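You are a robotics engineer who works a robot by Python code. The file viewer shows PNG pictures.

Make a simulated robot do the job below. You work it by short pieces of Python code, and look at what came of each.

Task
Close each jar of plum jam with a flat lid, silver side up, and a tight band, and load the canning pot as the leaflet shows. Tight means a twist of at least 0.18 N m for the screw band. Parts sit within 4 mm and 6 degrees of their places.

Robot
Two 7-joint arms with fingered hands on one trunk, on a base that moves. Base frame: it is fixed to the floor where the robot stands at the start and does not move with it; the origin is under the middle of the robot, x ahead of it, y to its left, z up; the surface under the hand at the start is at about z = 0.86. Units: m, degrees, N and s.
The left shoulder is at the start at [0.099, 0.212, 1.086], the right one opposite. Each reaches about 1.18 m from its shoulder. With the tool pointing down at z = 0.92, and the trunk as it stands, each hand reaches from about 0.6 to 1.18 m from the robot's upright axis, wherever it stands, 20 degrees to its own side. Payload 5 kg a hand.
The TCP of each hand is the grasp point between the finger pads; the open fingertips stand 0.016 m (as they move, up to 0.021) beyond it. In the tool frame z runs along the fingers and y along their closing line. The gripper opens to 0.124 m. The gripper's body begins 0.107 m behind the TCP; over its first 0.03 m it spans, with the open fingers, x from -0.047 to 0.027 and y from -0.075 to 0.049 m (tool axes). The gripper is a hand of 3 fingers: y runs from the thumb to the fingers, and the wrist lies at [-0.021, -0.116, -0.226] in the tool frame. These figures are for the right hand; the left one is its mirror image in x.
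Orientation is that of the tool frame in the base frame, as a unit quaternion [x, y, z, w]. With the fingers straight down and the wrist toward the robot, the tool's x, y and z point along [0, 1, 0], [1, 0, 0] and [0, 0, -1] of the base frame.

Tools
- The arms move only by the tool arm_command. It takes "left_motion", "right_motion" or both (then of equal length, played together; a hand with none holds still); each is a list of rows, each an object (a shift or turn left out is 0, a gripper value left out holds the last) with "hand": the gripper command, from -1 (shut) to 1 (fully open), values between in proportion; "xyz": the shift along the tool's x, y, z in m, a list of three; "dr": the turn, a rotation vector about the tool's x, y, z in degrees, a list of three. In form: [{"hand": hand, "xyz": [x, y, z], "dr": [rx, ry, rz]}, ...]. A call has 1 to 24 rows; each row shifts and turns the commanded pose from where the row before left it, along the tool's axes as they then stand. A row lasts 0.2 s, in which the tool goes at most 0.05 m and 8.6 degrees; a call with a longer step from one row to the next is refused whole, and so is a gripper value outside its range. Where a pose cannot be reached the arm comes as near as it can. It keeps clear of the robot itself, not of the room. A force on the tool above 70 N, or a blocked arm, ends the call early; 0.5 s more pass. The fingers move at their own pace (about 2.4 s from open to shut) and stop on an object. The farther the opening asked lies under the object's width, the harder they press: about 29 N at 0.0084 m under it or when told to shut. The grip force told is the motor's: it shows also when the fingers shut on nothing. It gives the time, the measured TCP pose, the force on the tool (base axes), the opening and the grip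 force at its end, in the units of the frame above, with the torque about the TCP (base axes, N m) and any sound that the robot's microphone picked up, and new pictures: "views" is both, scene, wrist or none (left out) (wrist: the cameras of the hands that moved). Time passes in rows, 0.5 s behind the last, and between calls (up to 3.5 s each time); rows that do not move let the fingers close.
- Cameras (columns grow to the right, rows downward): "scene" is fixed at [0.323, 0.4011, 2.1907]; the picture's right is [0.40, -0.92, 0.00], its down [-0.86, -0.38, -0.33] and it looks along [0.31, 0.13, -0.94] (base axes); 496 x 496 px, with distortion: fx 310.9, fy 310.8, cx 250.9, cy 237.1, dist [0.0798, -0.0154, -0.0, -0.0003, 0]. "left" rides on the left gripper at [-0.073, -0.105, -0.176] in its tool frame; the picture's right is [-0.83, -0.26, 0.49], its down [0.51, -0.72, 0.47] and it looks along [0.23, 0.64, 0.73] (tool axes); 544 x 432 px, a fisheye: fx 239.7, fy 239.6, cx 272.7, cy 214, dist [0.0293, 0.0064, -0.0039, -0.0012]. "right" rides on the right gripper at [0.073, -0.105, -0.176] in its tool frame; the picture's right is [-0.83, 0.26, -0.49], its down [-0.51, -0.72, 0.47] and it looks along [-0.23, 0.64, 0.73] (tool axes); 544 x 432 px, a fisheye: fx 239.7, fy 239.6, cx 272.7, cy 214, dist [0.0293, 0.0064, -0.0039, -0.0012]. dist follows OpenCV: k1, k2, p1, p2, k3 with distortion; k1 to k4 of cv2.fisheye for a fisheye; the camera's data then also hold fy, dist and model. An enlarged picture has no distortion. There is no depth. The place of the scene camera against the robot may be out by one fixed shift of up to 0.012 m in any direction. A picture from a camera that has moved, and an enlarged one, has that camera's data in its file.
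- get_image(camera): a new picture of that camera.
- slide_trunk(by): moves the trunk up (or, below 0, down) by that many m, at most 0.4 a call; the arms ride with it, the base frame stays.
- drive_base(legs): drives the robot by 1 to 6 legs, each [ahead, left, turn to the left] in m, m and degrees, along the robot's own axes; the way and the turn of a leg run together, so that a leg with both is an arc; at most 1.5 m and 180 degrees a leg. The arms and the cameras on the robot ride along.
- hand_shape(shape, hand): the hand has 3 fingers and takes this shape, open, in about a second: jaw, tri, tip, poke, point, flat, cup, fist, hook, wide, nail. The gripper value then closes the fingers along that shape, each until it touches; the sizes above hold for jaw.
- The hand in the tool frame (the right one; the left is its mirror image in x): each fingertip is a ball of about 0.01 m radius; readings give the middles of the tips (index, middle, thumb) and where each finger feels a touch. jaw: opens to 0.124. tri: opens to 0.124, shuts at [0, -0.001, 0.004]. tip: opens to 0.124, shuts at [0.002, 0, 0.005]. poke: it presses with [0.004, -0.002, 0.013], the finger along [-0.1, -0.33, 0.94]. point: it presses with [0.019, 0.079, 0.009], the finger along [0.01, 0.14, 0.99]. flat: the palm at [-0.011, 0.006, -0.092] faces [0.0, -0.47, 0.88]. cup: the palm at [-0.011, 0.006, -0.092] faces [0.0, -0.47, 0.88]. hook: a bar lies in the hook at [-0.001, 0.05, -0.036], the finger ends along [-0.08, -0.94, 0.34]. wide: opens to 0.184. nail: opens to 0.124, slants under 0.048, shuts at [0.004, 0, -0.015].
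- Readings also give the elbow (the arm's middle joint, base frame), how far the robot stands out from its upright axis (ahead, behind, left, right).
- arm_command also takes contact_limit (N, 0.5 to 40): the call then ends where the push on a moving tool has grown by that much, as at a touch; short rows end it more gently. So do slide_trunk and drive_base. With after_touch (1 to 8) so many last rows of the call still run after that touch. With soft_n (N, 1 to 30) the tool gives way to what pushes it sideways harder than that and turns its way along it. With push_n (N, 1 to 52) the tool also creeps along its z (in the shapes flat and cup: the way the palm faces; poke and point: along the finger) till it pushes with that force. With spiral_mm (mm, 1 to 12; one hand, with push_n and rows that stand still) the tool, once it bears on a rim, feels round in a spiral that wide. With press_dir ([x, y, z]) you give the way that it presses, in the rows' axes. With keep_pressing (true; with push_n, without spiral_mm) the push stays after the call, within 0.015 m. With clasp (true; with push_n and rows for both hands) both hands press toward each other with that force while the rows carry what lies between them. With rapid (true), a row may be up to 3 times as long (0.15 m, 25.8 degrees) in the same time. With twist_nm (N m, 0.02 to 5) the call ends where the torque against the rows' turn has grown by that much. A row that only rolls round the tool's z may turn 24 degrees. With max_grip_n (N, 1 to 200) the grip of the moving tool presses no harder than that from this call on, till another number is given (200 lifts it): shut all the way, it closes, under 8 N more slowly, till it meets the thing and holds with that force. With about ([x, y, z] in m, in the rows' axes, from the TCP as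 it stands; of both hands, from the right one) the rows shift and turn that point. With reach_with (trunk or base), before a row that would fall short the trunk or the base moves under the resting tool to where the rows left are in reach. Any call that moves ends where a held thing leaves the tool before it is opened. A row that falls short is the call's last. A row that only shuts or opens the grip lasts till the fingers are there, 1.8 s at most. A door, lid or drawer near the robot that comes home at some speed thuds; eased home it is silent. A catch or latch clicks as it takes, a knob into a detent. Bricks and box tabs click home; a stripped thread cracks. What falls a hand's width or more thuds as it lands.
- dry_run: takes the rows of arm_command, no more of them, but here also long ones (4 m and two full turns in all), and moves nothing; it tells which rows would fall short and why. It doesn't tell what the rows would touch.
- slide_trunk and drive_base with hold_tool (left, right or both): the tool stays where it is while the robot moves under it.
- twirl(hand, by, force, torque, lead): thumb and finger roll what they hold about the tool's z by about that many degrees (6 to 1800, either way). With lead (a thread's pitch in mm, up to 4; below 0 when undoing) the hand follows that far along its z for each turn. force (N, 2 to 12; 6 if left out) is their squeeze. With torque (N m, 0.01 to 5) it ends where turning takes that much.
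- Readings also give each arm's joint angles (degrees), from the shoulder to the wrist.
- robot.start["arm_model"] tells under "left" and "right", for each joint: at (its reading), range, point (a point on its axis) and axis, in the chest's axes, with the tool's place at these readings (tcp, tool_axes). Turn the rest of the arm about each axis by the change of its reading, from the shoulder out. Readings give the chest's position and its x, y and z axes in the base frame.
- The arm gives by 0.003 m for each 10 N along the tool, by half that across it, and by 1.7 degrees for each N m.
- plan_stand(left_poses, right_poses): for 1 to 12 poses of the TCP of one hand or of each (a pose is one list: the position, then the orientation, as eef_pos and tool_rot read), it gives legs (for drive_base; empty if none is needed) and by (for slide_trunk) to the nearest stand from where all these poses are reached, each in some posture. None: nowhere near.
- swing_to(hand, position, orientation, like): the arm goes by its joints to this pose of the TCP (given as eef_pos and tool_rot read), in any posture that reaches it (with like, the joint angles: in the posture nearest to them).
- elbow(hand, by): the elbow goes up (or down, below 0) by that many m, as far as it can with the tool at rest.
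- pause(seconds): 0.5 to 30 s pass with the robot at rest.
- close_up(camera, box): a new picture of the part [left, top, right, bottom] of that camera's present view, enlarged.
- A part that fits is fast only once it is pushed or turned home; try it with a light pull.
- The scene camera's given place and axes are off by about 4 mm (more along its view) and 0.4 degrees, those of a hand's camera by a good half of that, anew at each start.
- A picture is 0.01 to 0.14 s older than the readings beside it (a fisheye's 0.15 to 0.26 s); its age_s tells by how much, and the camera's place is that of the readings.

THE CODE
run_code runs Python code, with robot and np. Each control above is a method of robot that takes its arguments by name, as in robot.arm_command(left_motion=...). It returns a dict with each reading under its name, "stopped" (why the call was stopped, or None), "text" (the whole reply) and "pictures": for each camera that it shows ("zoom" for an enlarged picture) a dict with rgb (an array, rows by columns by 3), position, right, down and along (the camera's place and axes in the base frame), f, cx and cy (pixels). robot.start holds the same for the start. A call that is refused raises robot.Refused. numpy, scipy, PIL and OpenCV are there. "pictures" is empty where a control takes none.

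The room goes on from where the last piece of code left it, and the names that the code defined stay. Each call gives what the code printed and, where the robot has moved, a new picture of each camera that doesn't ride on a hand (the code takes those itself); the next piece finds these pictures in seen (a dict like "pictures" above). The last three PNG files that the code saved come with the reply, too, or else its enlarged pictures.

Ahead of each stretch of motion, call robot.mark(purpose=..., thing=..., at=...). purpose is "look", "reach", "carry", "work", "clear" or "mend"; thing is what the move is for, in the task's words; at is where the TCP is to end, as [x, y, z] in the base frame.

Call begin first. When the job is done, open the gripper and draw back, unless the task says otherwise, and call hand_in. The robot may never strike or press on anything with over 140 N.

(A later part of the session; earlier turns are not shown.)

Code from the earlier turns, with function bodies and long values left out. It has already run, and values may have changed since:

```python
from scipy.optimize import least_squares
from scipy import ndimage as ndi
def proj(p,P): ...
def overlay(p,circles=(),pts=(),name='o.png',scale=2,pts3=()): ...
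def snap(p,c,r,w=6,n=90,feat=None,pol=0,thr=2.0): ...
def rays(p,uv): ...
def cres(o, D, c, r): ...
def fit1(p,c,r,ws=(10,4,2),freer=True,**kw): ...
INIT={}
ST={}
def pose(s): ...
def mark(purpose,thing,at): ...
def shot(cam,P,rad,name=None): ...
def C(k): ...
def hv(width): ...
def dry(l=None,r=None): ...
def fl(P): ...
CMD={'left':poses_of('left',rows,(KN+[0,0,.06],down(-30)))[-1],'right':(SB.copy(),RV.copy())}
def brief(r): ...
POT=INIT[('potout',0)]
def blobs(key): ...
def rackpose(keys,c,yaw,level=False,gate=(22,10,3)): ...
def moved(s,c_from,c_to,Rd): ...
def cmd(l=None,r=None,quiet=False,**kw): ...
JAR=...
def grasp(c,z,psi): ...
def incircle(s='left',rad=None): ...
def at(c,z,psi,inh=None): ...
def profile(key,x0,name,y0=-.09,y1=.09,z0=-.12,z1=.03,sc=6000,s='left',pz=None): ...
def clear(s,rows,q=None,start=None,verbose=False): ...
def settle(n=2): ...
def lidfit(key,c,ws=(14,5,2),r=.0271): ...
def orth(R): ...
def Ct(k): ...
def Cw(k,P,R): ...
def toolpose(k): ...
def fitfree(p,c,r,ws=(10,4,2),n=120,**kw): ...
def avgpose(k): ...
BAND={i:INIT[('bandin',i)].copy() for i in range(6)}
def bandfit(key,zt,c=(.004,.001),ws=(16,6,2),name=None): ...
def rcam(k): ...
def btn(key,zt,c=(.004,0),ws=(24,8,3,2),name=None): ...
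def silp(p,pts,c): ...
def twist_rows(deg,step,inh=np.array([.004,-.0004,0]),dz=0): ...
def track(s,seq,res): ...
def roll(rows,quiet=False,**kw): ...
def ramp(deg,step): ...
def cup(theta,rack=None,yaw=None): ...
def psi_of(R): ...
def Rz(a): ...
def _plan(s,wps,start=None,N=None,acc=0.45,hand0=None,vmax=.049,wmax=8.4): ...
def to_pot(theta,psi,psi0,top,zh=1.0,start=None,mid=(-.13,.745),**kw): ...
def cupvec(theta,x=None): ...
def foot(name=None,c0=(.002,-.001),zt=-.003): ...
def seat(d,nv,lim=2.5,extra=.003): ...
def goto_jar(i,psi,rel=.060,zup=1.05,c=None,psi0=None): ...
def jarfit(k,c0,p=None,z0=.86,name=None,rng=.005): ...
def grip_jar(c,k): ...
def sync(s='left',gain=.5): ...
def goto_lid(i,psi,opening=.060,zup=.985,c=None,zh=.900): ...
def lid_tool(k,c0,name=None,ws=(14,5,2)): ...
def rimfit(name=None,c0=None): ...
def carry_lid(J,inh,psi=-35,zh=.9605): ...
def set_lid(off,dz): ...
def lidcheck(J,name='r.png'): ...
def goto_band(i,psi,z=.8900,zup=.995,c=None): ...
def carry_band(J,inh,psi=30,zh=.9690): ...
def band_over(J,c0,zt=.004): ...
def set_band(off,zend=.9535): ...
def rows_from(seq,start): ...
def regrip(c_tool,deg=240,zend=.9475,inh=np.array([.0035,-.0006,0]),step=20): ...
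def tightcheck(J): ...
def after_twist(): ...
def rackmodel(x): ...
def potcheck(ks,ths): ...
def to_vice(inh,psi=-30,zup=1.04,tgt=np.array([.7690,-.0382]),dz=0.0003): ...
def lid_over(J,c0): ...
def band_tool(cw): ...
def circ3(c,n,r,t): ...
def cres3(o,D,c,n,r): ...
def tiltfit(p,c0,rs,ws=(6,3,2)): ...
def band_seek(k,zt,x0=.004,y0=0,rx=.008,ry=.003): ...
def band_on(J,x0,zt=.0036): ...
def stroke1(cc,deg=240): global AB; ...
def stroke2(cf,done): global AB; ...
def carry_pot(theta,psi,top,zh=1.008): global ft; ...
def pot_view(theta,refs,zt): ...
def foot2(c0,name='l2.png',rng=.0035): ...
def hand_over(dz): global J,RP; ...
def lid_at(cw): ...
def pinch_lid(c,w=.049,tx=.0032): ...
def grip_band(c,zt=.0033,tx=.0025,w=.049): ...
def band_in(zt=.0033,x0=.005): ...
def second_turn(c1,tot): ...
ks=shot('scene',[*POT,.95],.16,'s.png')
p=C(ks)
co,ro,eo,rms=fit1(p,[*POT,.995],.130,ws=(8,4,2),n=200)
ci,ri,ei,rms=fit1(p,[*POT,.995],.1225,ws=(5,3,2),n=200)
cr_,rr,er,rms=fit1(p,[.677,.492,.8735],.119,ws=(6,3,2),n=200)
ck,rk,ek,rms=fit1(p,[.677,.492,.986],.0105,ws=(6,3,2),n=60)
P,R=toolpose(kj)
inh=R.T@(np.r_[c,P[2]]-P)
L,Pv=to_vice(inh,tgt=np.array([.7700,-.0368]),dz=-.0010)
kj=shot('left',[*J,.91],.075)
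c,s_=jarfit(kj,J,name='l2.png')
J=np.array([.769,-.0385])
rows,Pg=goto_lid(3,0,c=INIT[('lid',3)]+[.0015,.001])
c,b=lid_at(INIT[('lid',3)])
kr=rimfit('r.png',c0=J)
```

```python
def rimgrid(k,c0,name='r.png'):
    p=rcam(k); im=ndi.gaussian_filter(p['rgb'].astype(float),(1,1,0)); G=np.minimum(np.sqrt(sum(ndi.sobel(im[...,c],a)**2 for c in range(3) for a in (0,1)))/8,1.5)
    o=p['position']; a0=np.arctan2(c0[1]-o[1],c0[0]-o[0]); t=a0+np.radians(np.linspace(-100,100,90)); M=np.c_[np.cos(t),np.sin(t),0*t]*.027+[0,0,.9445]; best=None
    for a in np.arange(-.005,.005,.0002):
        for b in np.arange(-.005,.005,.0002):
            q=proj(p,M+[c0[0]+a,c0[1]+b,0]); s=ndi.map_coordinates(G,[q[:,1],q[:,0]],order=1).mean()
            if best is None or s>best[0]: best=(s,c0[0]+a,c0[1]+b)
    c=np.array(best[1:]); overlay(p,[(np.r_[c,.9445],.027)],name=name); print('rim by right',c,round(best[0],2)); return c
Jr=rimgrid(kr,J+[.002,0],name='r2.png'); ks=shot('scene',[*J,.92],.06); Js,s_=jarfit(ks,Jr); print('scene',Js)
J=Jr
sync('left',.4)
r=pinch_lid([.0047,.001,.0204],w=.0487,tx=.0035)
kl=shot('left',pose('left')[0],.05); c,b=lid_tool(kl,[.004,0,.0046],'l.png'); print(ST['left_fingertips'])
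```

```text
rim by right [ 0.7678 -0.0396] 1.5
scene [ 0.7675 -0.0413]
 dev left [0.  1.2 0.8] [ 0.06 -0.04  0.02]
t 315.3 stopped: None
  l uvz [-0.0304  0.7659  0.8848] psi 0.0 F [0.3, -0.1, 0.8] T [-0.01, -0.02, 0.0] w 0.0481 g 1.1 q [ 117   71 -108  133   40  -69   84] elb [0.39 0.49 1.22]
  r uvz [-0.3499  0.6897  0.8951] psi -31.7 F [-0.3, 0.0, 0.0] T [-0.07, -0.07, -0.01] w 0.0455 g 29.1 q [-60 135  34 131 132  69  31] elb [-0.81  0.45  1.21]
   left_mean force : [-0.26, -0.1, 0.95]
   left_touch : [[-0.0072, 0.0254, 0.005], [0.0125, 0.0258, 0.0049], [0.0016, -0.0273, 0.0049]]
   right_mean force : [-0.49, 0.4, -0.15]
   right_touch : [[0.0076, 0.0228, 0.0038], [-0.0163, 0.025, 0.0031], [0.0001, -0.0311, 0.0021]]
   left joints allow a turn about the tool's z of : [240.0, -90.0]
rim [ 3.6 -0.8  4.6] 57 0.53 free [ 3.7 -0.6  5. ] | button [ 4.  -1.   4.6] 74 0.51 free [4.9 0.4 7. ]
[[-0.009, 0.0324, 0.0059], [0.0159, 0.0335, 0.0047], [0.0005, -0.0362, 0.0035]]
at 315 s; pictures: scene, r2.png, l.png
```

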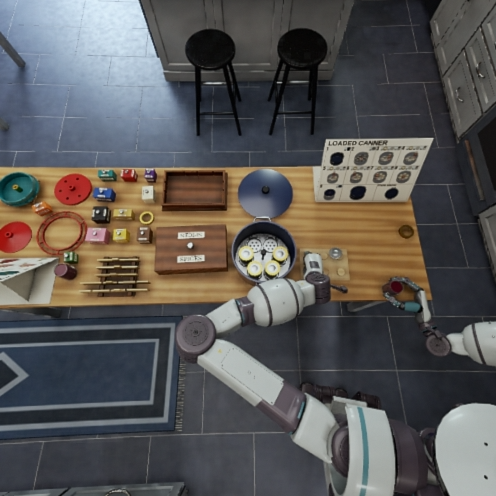

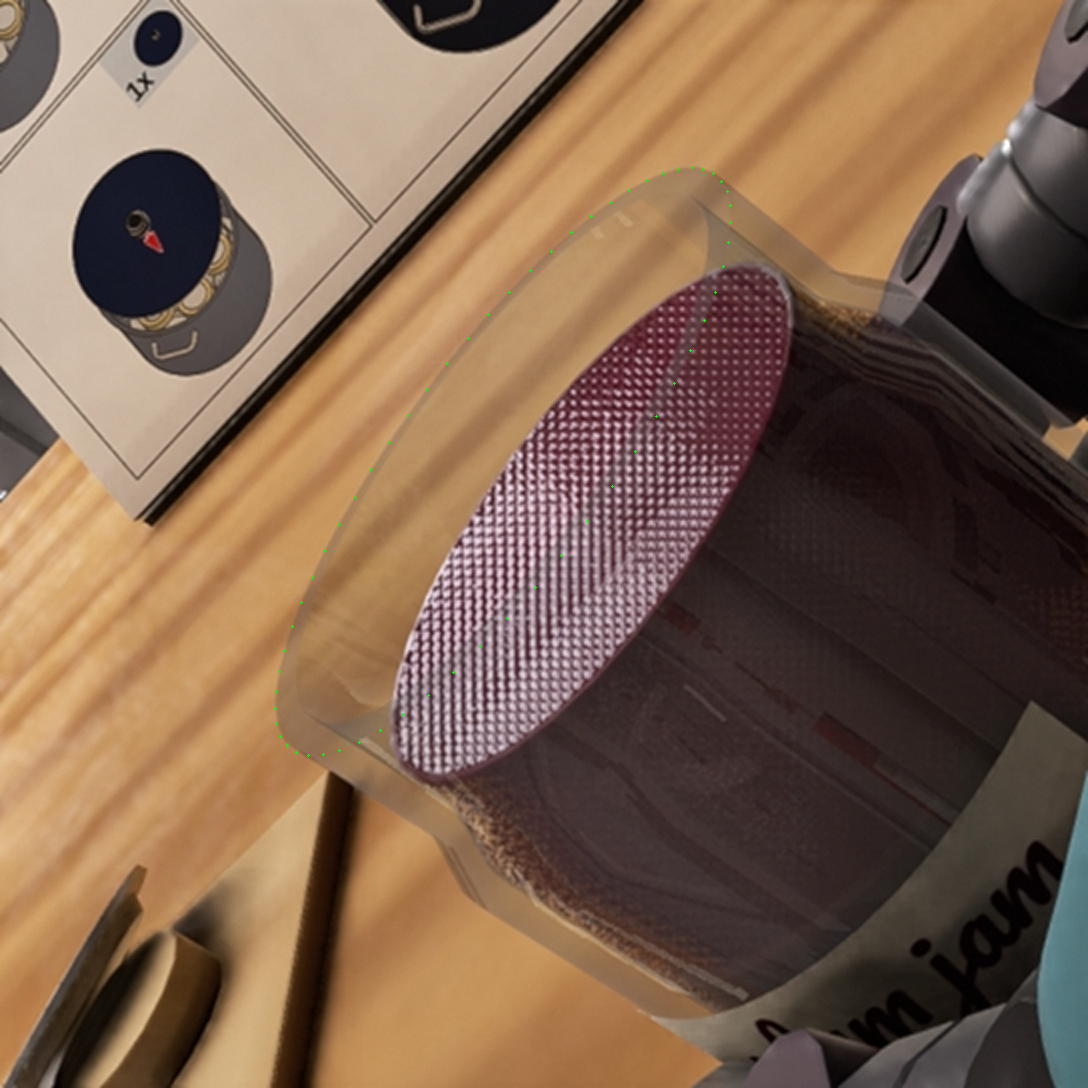

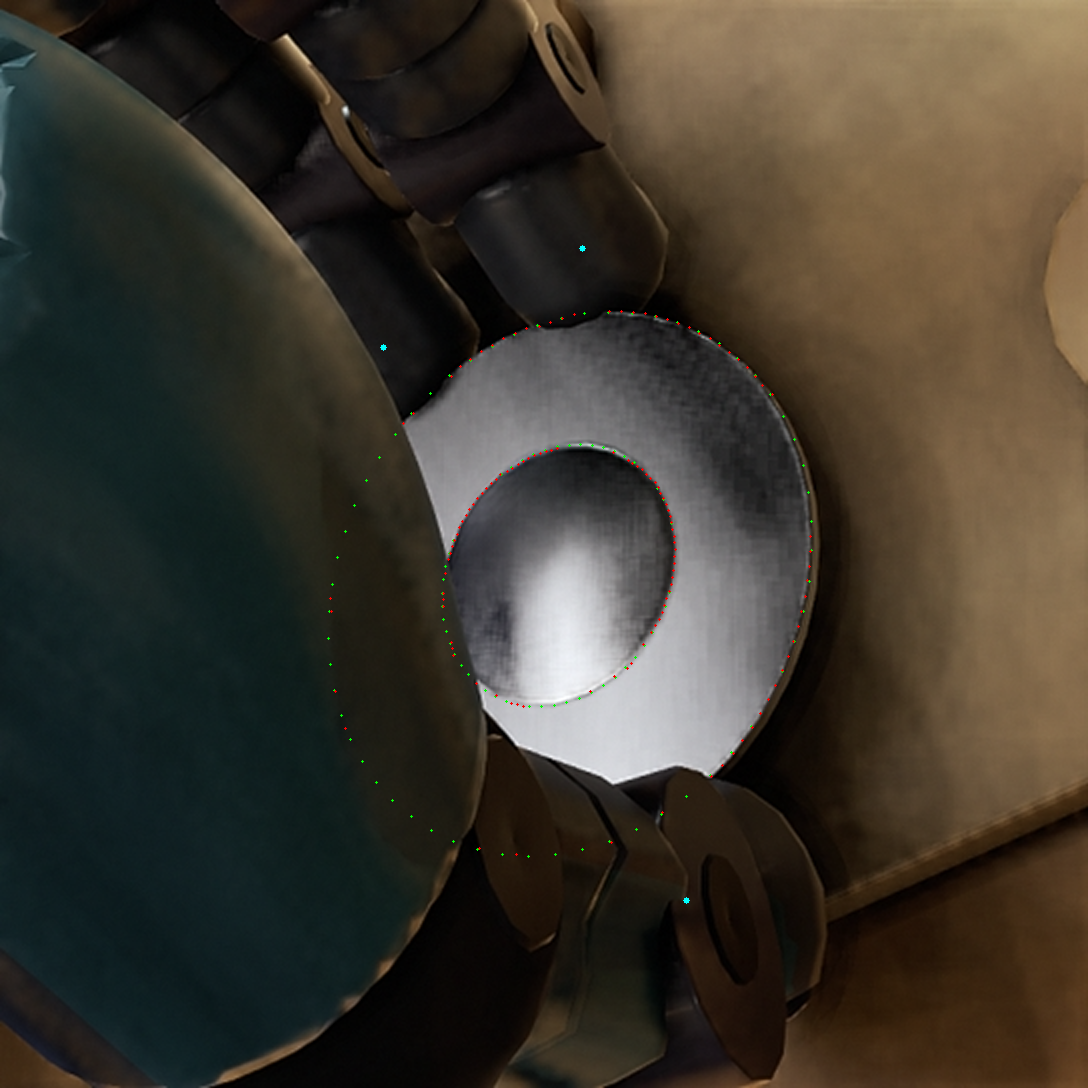

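```python
sync('left',.4); J=np.array([.7672,-.0400])
rows,Ph=carry_lid(J,np.array([.0038,-.0008]),psi=-25); clear('left',rows)
mark('carry','flat lid onto the jar, silver side up',Ph-[0,0,.01])
r=cmd(rows+settle(1))
J=Jr; cw=lid_over(J,(.0038,-.0008))
```

```text
15 rows: pot clearance 0.098, joint margin 7, err 0.000, end q [115  33 -94 131  48 -84  85] elb [0.14 0.68 1.21]
 dev left [-0.5  0.4 -2.8] [-0.21  0.08 -0.11]
t 318.7 stopped: None
  l uvz [-0.3564  0.6823  0.9577] psi -25.1 F [-0.5, -0.5, -0.5] T [0.02, 0.0, -0.02] w 0.0486 g 0.8 q [ 121   32 -100  131   49  -79   89] elb [0.14 0.69 1.25]
  r uvz [-0.3501  0.6898  0.895 ] psi -31.7 F [0.7, 0.6, -0.6] T [0.0, -0.03, 0.01] w 0.0452 g 28.9 q [-61 135  34 131 132  69  31] elb [-0.81  0.45  1.21]
   left_mean force : [0.23, -0.1, 0.03]
   left_touch : [[-0.0064, 0.0253, 0.0054], None, [0.0014, -0.027, 0.0068]]
   right_mean force : [0.71, -0.61, 0.49]
   right_touch : [[0.0074, 0.0236, 0.0032], [-0.0163, 0.025, 0.0037], [0.0001, -0.0311, 0.002]]
   left joints allow a turn about the tool's z of : [250.0, -90.0]
rim [ 3.5 -1.8  4.6] 55 0.44 free [ 3.1 -2.4  3.1] | button [ 3.6 -1.3  4.6] 86 0.52 free [5.1 1.1 9.3]
lid by left [ 0.7672 -0.0408  0.9531]
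lid by right [ 0.7497 -0.0541  0.9588] 70 0.69
offset: same picture [ 1.8 -1. ] right [ 4.  -2.7] pose [0.6 1.2]
at 319 s; pictures: scene, r.png, l.png
```

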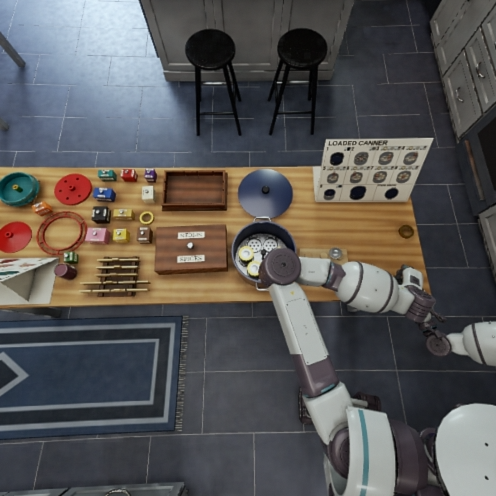

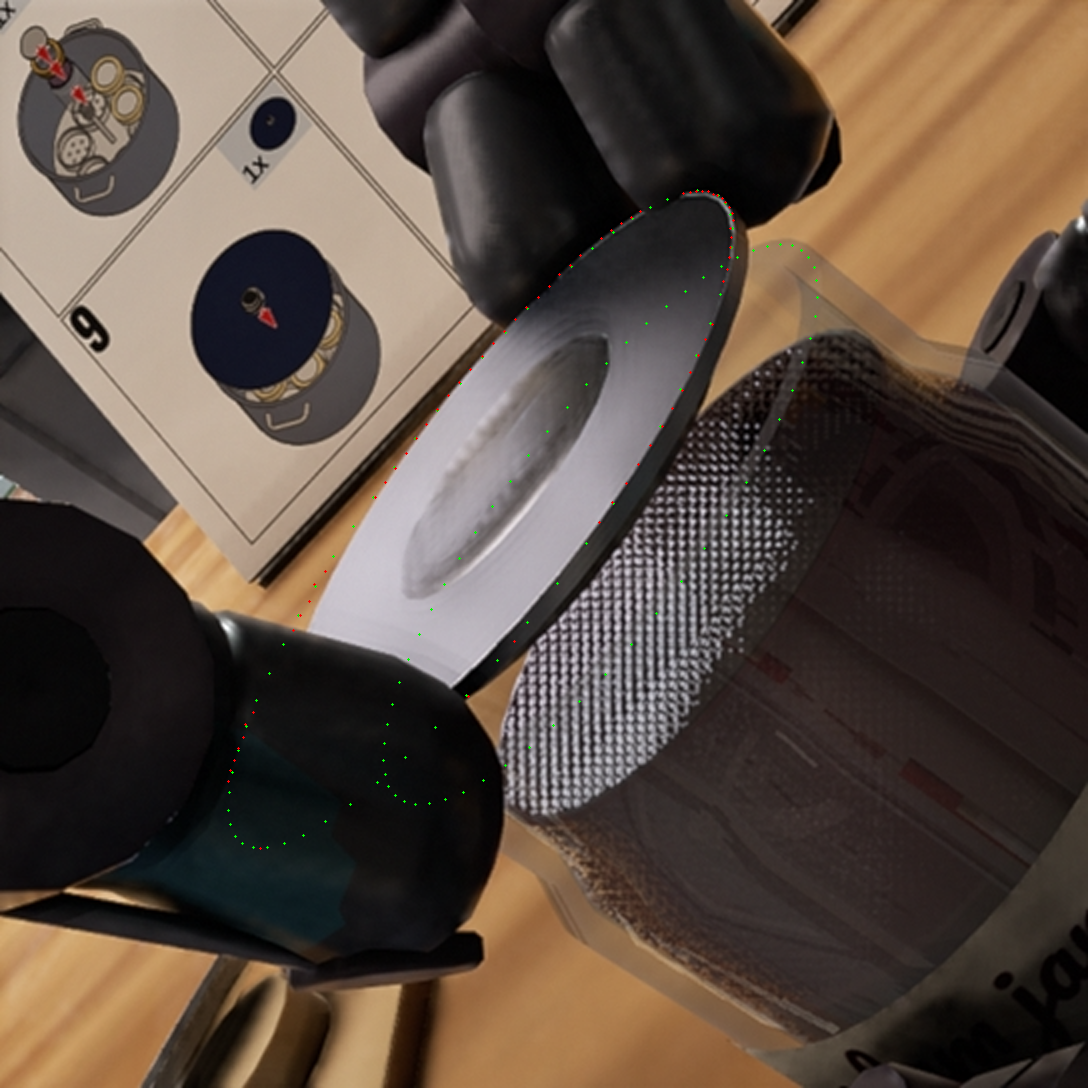

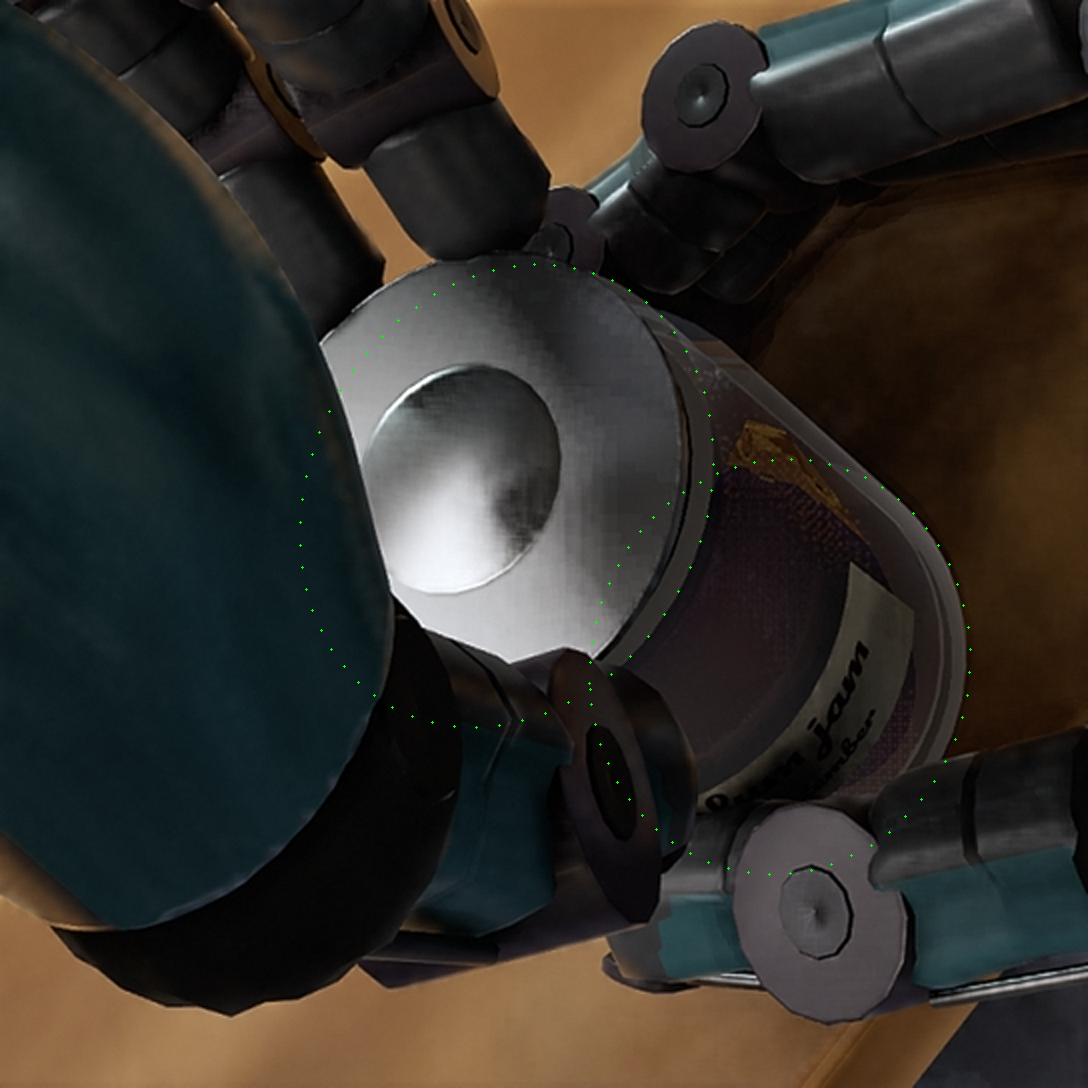

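```python
r=set_lid([.0009,-.0009],-.0064)
c=lidcheck(J)
```

```text
dev left [ 0.1 -0.9 -2.7] [-0.11  0.04 -0.11]
t 319.5 stopped: None
  l uvz [-0.3571  0.6814  0.9514] psi -25.1 F [0.2, -0.1, 1.0] T [-0.03, 0.0, -0.02] w 0.0486 g 0.7 q [ 120   32 -100  130   48  -79   89] elb [0.14 0.69 1.24]
  r uvz [-0.35    0.6898  0.895 ] psi -31.7 F [-0.3, -0.3, 0.0] T [-0.02, -0.05, -0.04] w 0.0452 g 28.7 q [-61 135  34 131 132  69  31] elb [-0.81  0.45  1.21]
   left_touch : [[-0.0074, 0.025, 0.006], [0.0128, 0.0261, 0.0051], [0.0012, -0.0268, 0.0056]]
   right_touch : [[0.0075, 0.0236, 0.0024], [-0.0159, 0.0249, 0.0038], [0.0004, -0.0312, 0.0015]]
   left joints allow a turn about the tool's z of : [250.0, -90.0]
lid at z .9463 [ 0.7643 -0.0409  0.9463] 49 0.51 free [ 0.7658 -0.0394  0.9456]
at 320 s; pictures: scene, r.png
```

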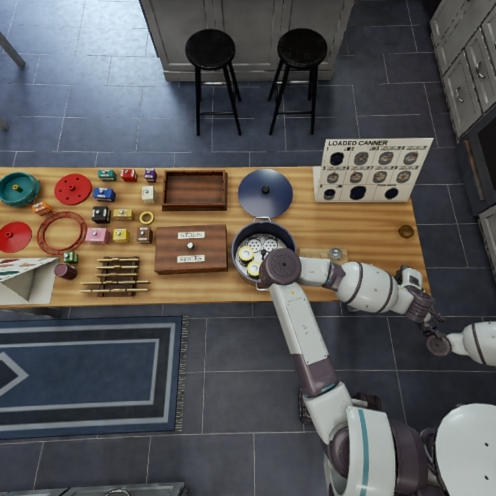

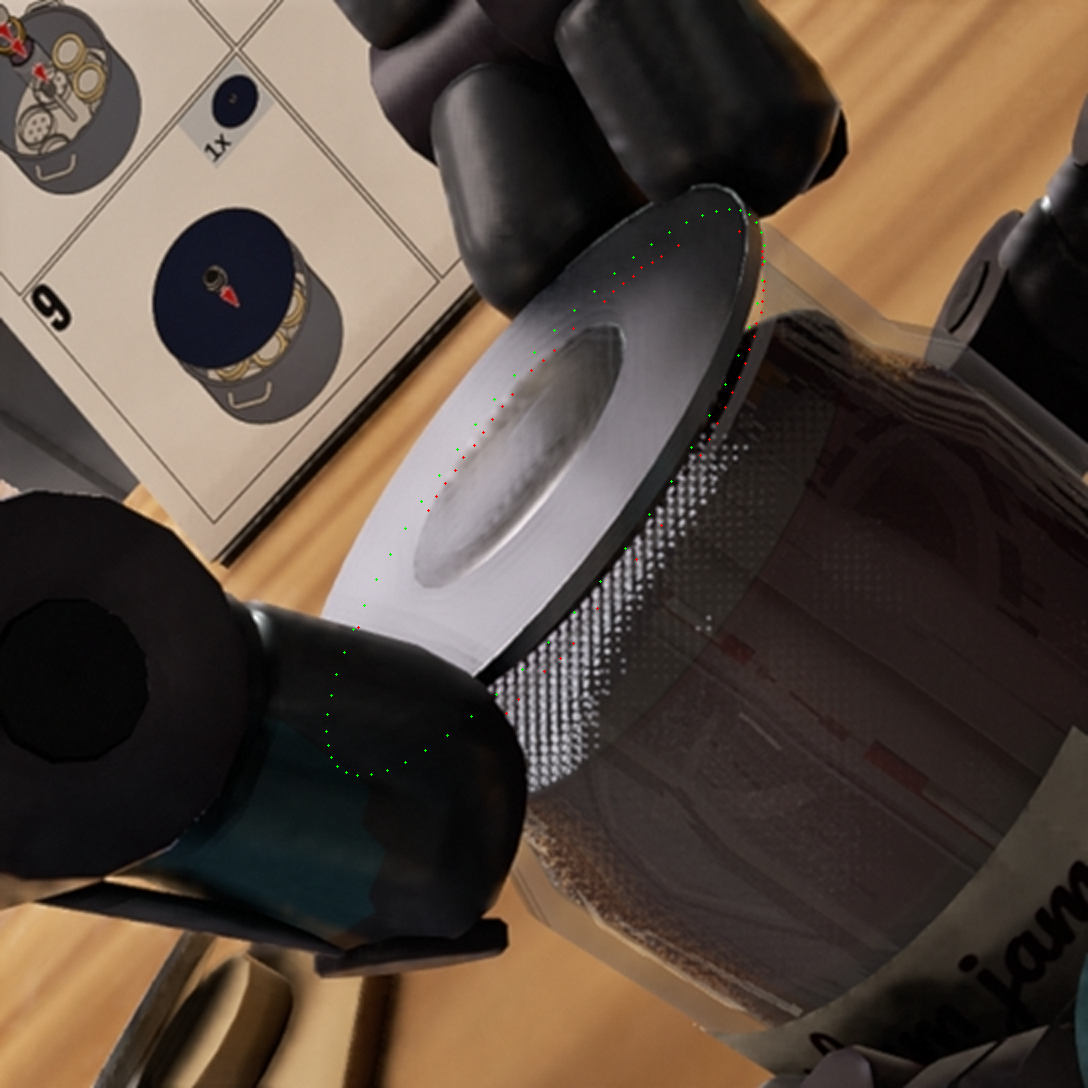

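```python
kl=shot('left',pose('left')[0]+[0,0,-.02],.06); c,b=lid_tool(kl,[.0038,-.0008,.0055])
P,R=avgpose(kl); cw=P+R@((c+b)/2); cj,s_=jarfit(kl,J,p=Cw(kl,P,R),name='l.png',rng=.003); print(cw,cj,(cj-cw[:2])*1000)
kr=shot('right',[*J,.945],.036); p=rcam(kr)
# lid outline in the right camera, left of the thumb excluded
for z0 in (.9475,.9485):
    e=snap(p,np.r_[cw[:2],z0],.0271,w=14,n=160); e=e[(e[:,1]<300)&(e[:,0]>165)]
    D=rays(p,e); s=least_squares(lambda x:cres(p['position'],D,[x[0],x[1],z0],.0271)*p['f'],cw[:2],loss='cauchy',f_scale=.7,x_scale=1e-3); print(z0,s.x,(J-s.x)*1000,np.sum(np.abs(s.fun)<1),len(e))
overlay(p,[(np.r_[s.x,z0],.0271),(np.r_[J,.9445],.027)],pts=e,name='r.png')
```

```text
rim [ 3.6 -1.   5.5] 57 0.55 free [ 3.  -2.4  3.1] | button [ 3.8 -0.9  5.5] 75 0.49 free [5.  0.9 9. ]
[ 0.7676 -0.0416  0.9459] [ 0.7671 -0.0421] [-0.473  -0.4812]
0.9475 [ 0.7698 -0.0387] [-2.0298 -0.8833] 18 98
0.9485 [ 0.7681 -0.041 ] [-0.3156  1.3998] 24 101
at 320 s; pictures: l.png, r.png
```

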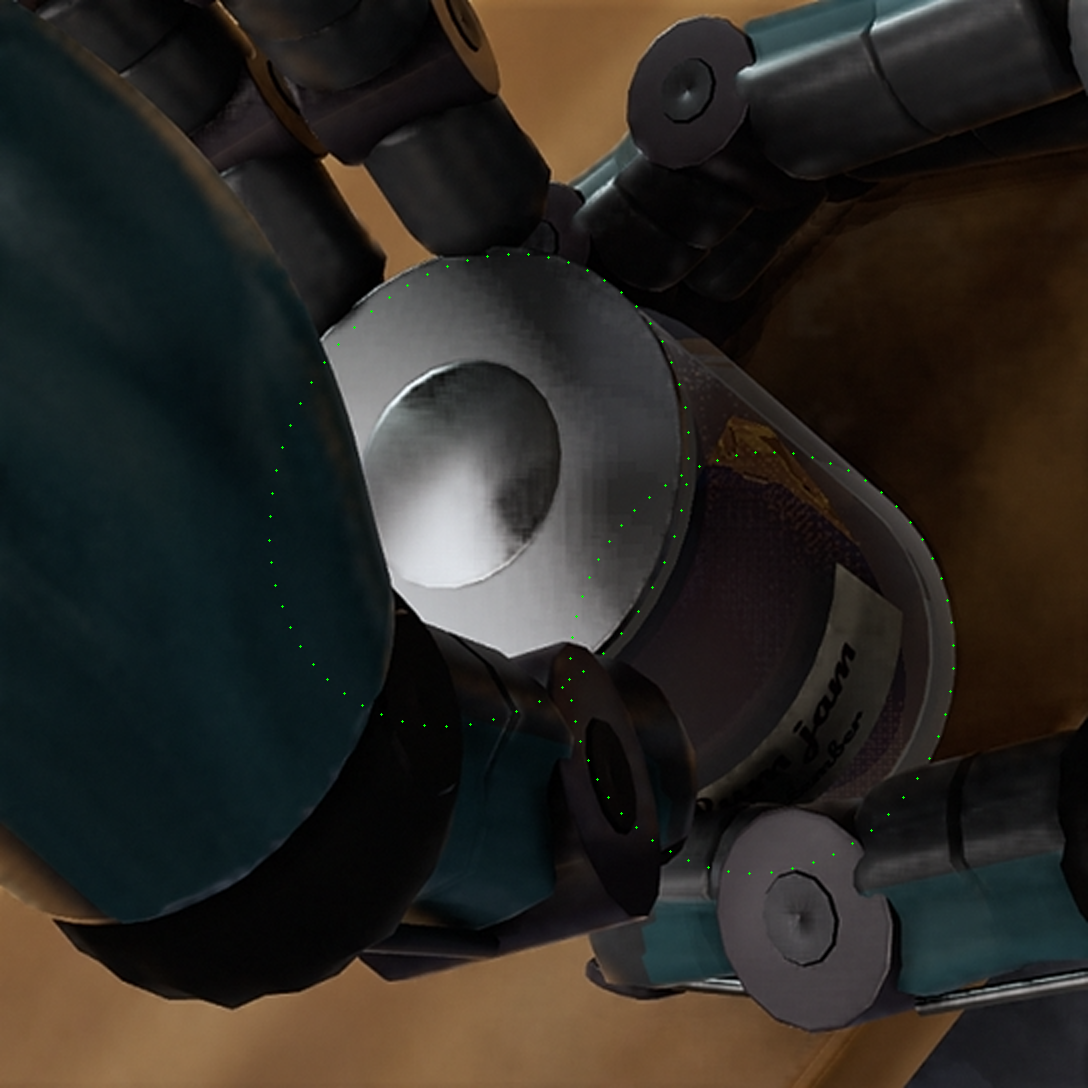

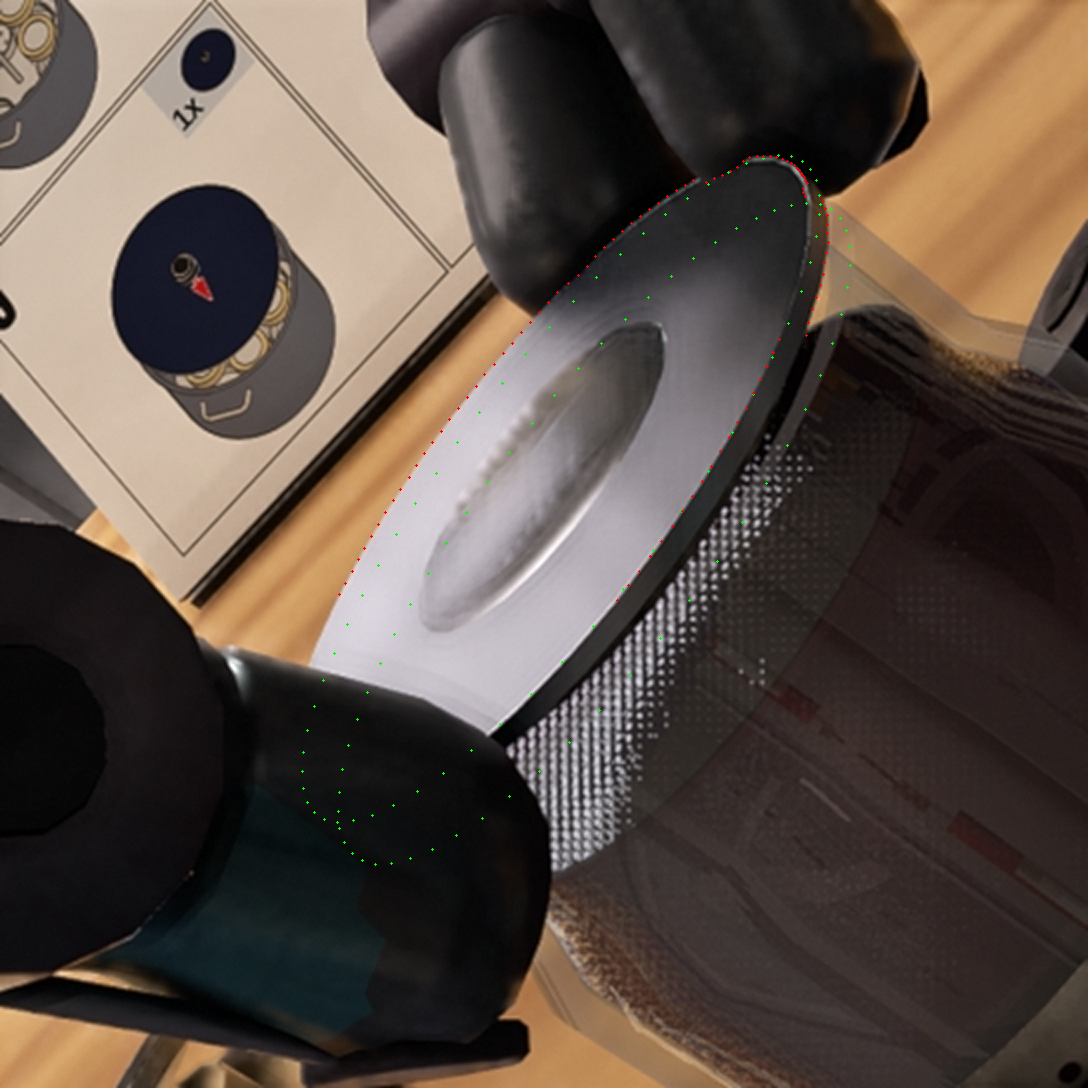

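```python
r=cmd([{'xyz':[0,.0002,.001]},{'xyz':[0,.0002,.001]},{}],quiet=True,contact_limit=2); print(ST['left_touch'],ST['left_wrist_force'],r['stopped'])
mark('clear','flat lid on the jar',CMD['left'][0])
r=cmd([{'hand':hv(.068)}])
c=lidcheck(J)
kl=shot('left',pose('left')[0]+[0,0,-.02],.06); c,b=lid_tool(kl,[.0038,0,.005],'l.png')
```

```text
[[-0.0072, 0.0256, 0.005], [0.0132, 0.0253, 0.0047], [0.0017, -0.0268, 0.0035]] [0.3, -0.5, 1.7] None
 dev left [-0.1 -0.3 -2.4] [-0.21  0.08 -0.11]
t 321.7 stopped: None
  l uvz [-0.3574  0.6824  0.9497] psi -25.1 F [1.2, 0.0, 0.0] T [0.01, 0.02, -0.01] w 0.0658 g 0.1 q [ 120   32 -100  130   48  -79   89] elb [0.14 0.69 1.24]
  r uvz [-0.3499  0.6898  0.8951] psi -31.7 F [-0.1, -0.2, -0.6] T [-0.04, -0.06, -0.01] w 0.0452 g 29.2 q [-61 135  34 131 132  69  31] elb [-0.81  0.45  1.21]
   left_mean force : [0.09, 0.01, 0.44]
   right_mean force : [-0.54, 0.3, 0.26]
   right_touch : [[0.0076, 0.0233, 0.0027], [-0.0159, 0.0253, 0.004], [-0.0002, -0.0305, 0.0018]]
   left joints allow a turn about the tool's z of : [250.0, -90.0]
lid at z .9463 [ 0.7676 -0.0405  0.9463] 101 0.38 free [ 0.7679 -0.04    0.9461]
rim [4.1 0.3 5. ] 51 0.46 free [ 3.8 -0.7  3.5] | button [4.5 0.4 5. ] 95 0.29 free [4.6 0.5 5.3]
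at 322 s; pictures: scene, r.png, l.png
```

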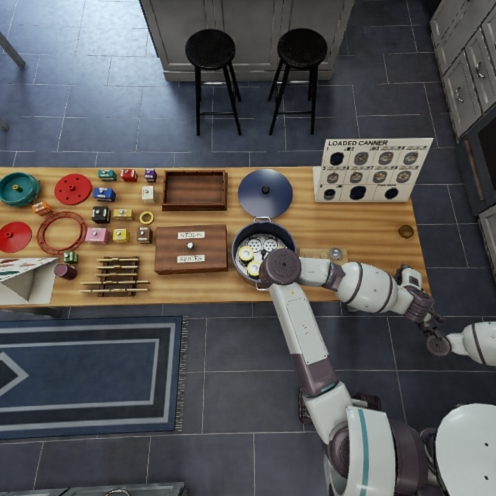

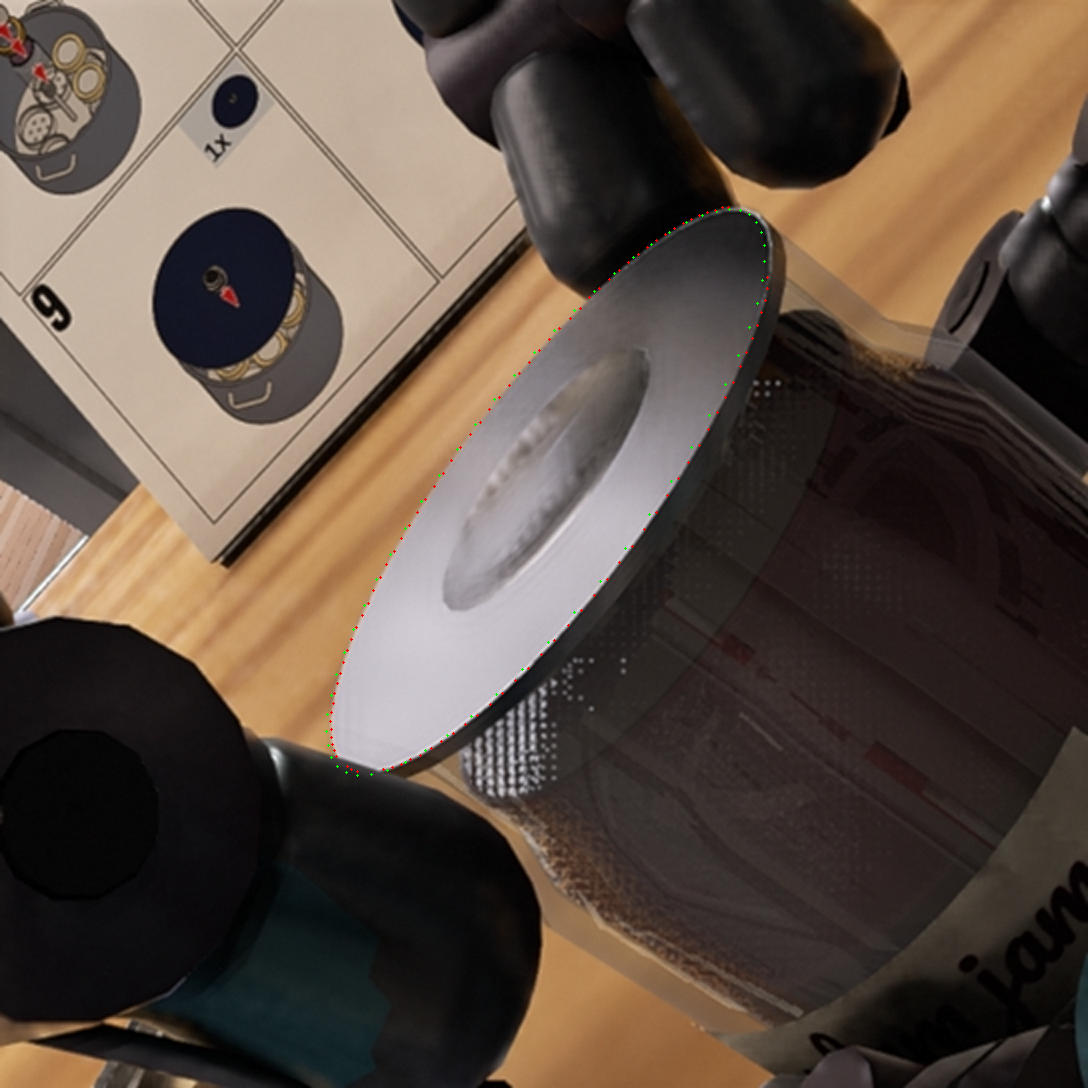

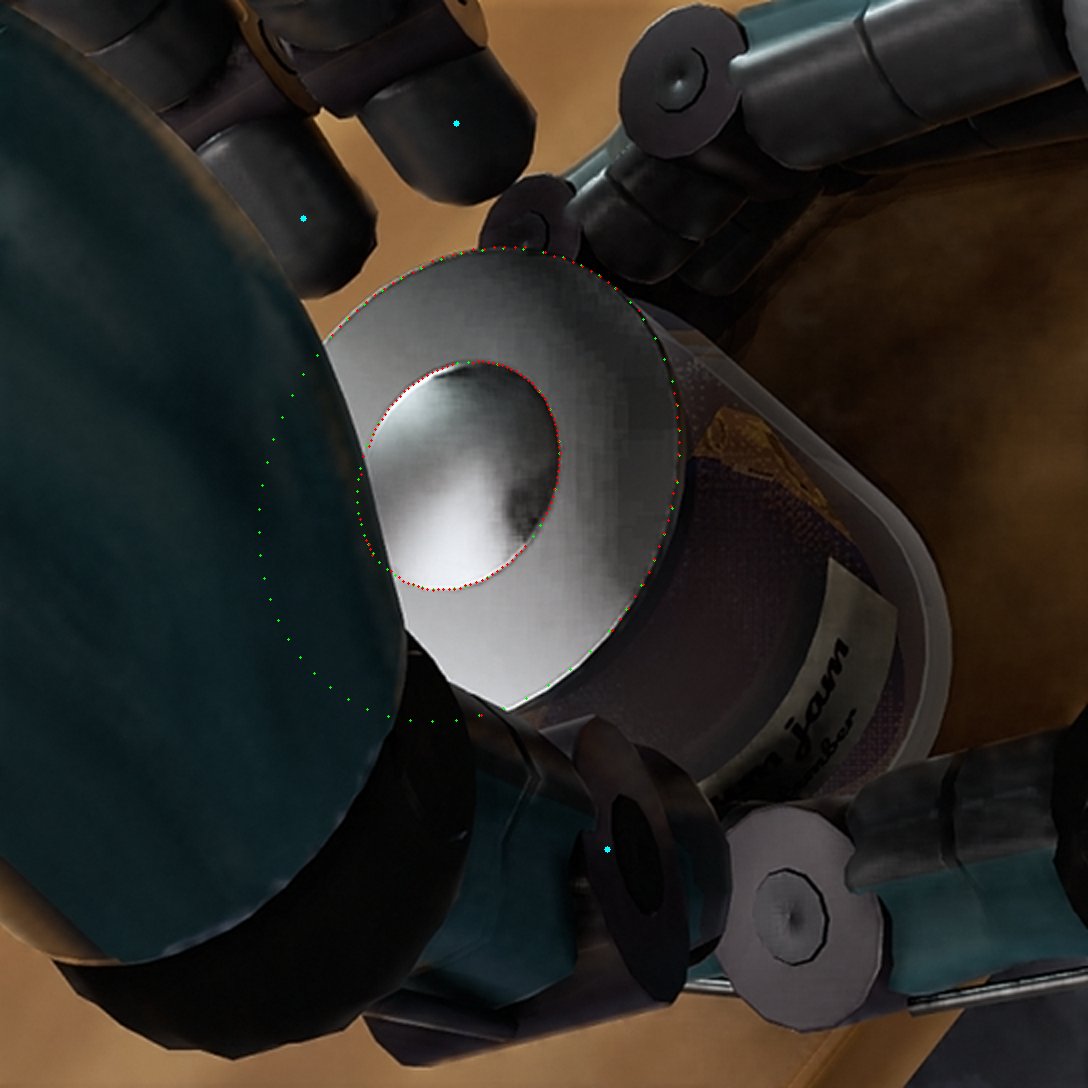

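```python
sync('left',.4)
rows,Pg=goto_band(4,10,c=BAND[4]+[.0005,.0005]); clear('left',rows); dry(rows)
mark('reach','screw band',Pg-[0,0,.012])
r=cmd(rows+settle())
cc,cf=band_tool(BAND[4])
```

```text
11 rows: pot clearance 0.151, joint margin 13, err 0.000, end q [113  10 -97  79  49 -83  95] elb [-0.05  0.71  1.19]
11 rows; ['every row is in reach']
 dev left [ 2.1  1.5 -1.5] [0.03 0.41 0.01]
t 324.4 stopped: None
  l uvz [-0.4722  0.9415  0.8885] psi 10.0 F [-0.4, -0.1, 0.4] T [0.0, 0.01, 0.02] w 0.075 g 0.1 q [ 114    9 -100   78   51  -81   96] elb [-0.05  0.71  1.2 ]
  r uvz [-0.3501  0.6898  0.8951] psi -31.7 F [0.8, 0.2, 0.1] T [-0.02, -0.07, 0.0] w 0.0452 g 28.8 q [-61 135  34 131 132  69  31] elb [-0.81  0.45  1.22]
   left_mean force : [0.04, 0.14, -0.06]
   right_mean force : [0.4, -0.13, 0.35]
   right_touch : [[0.0082, 0.0244, 0.0028], [-0.0158, 0.0251, 0.0038], [0.0004, -0.0311, 0.0019]]
   left joints allow a turn about the tool's z of : [150.0, -90.0]
l_211 band inner [ 0.   2.1 13.8] 101 0.34 outer [ 0.3  2.1 13.8] 79 0.44
free [ 0.1857  2.3264 14.2842] [ 0.4898  2.7433 14.9512]
at 324 s; pictures: scene, l.png
```

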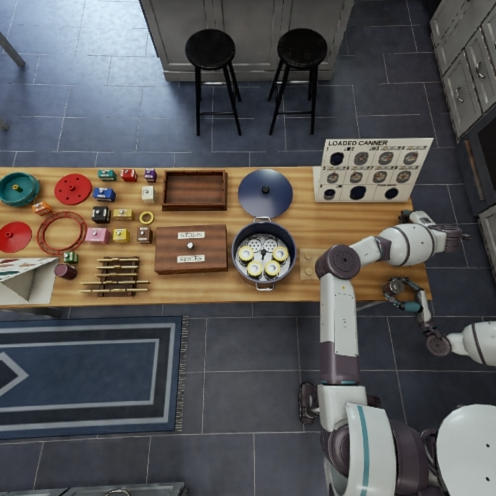

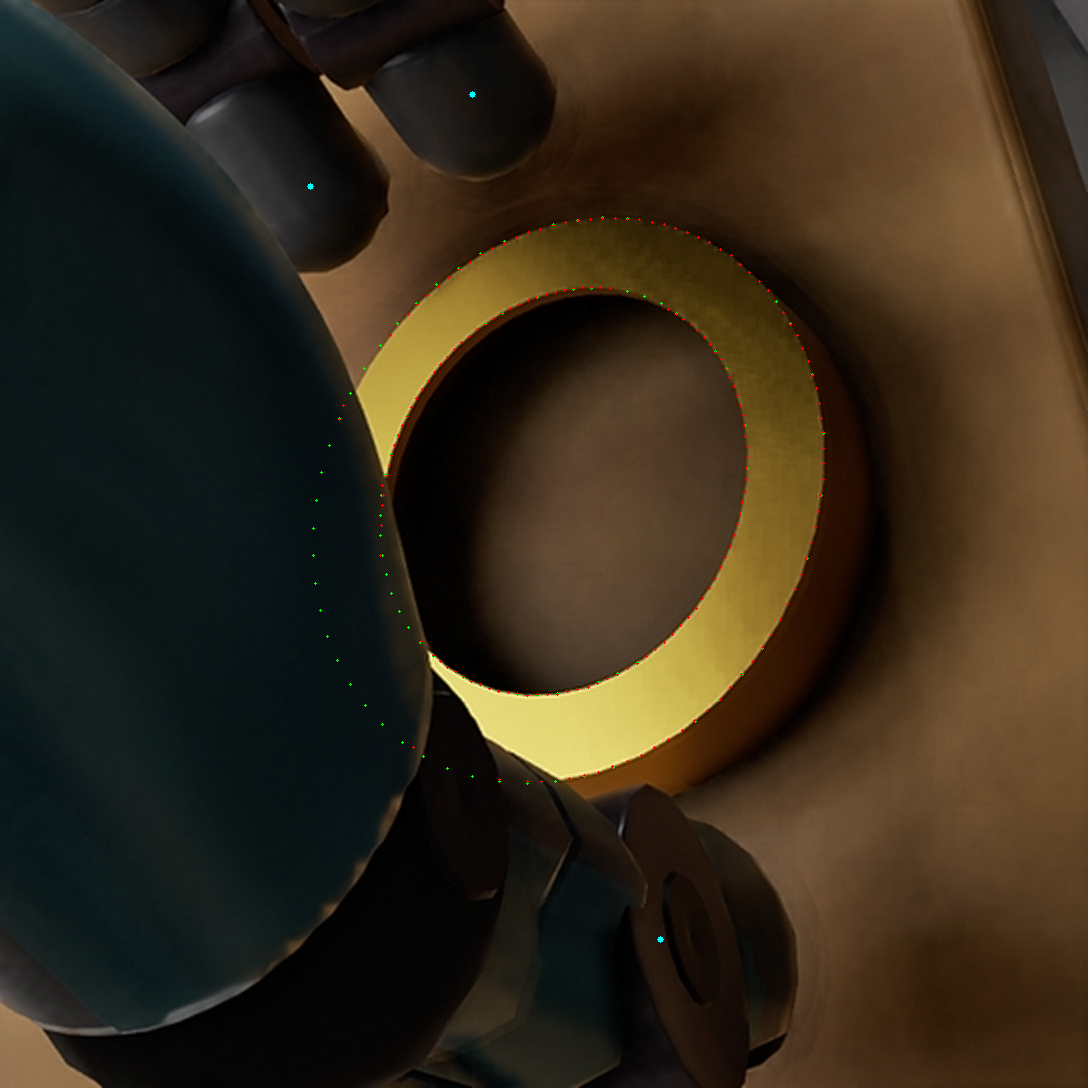

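```python
import inspect
sync('left',.4); mark('reach','screw band',pose('left')[0]+[0,0,-.011]); r=grip_band([.0002,.0023,.0142]); cc=band_in(); print(cc*1000)
```

```text
dev left [-0.9 -0.7 -2.9] [0.13 0.02 0.  ]
t 326.0 stopped: stopped in row 3 (left hand): the force on the tool changed by as much as was asked; the commanded pose now lies on the row's line, as far along as the tool got
  l uvz [-0.4762  0.9428  0.8756] psi 10.0 F [0.0, -0.3, 0.1] T [-0.03, -0.01, -0.01] w 0.0751 g 0.0 q [ 114    8 -101   77   52  -80   96] elb [-0.06  0.71  1.19]
  r uvz [-0.3521  0.688   0.8941] psi -31.8 F [0.5, 0.2, 0.5] T [0.0, 0.02, -0.01] w 0.0442 g 29.2 q [-61 135  34 131 132  69  31] elb [-0.81  0.45  1.21]
   right_touch : [[0.0075, 0.0242, 0.0041], [-0.0163, 0.0255, 0.0044], [0.0001, -0.0305, 0.002]]
   left joints allow a turn about the tool's z of : [150.0, -80.0]
   stopped in row 3 (left hand) : the force on the tool changed by as much as was asked; the commanded pose now lies on the row's line, as far along as the tool got
l_212 band inner [4.6 0.4 3.3] 71 0.46 outer [4.8 0.4 3.3] 69 0.28
free [ 4.2802 -0.3408  2.0724]
[4.6321 0.4023 3.3   ]
at 326 s; pictures: scene, 707_zoom.png
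```

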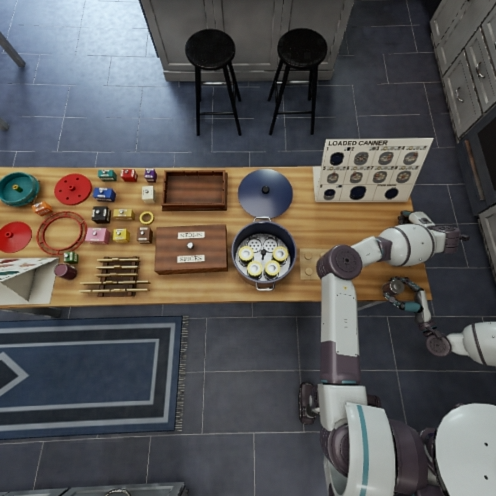

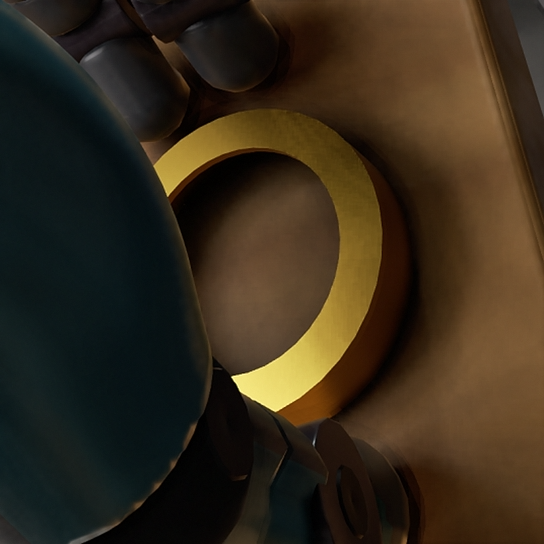

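```python
sync('left',.7); print(pose('left')[0],CMD['left'][0])
P0,R0=CMD['left']; d=np.array([.0019,.0002,-.0014])
r=cmd([{'xyz':fl(d)},{},{'hand':hv(.049)}]+settle(1)); cc=band_in(); print(cc*1000)
```

```text
[ 1.0552 -0.046   0.8756] [ 1.0553 -0.0457  0.8765]
 dev left [ 0.4 -0.4 -0.5] [0.04 0.   0.  ]
t 327.9 stopped: None
  l uvz [-0.4736  0.9425  0.8774] psi 10.0 F [0.5, -0.4, -0.3] T [0.02, 0.04, -0.01] w 0.0508 g 10.6 q [ 114    9 -101   78   52  -80   96] elb [-0.06  0.71  1.2 ]
  r uvz [-0.3521  0.6879  0.8941] psi -31.6 F [0.8, -0.4, 1.5] T [0.0, 0.0, -0.06] w 0.0442 g 29.5 q [-61 135  34 131 132  69  31] elb [-0.81  0.45  1.21]
   left_mean force : [-0.1, 0.02, -0.04]
   left_touch : [[-0.0066, 0.0294, 0.0054], [0.0134, 0.0292, 0.0046], [0.0002, -0.0276, 0.0035]]
   right_mean force : [0.55, -0.18, 1.02]
   right_touch : [[0.0084, 0.0241, 0.0039], [-0.016, 0.0252, 0.0033], [-0.0002, -0.0307, 0.0027]]
   left joints allow a turn about the tool's z of : [150.0, -90.0]
l_213 band inner [2.2 1.3 3.3] 73 0.48 outer [2.4 1.4 3.3] 46 0.43
free [2.4906 1.8391 4.3204]
[2.2064 1.2855 3.3   ]
at 328 s; pictures: scene, 711_zoom.png
```

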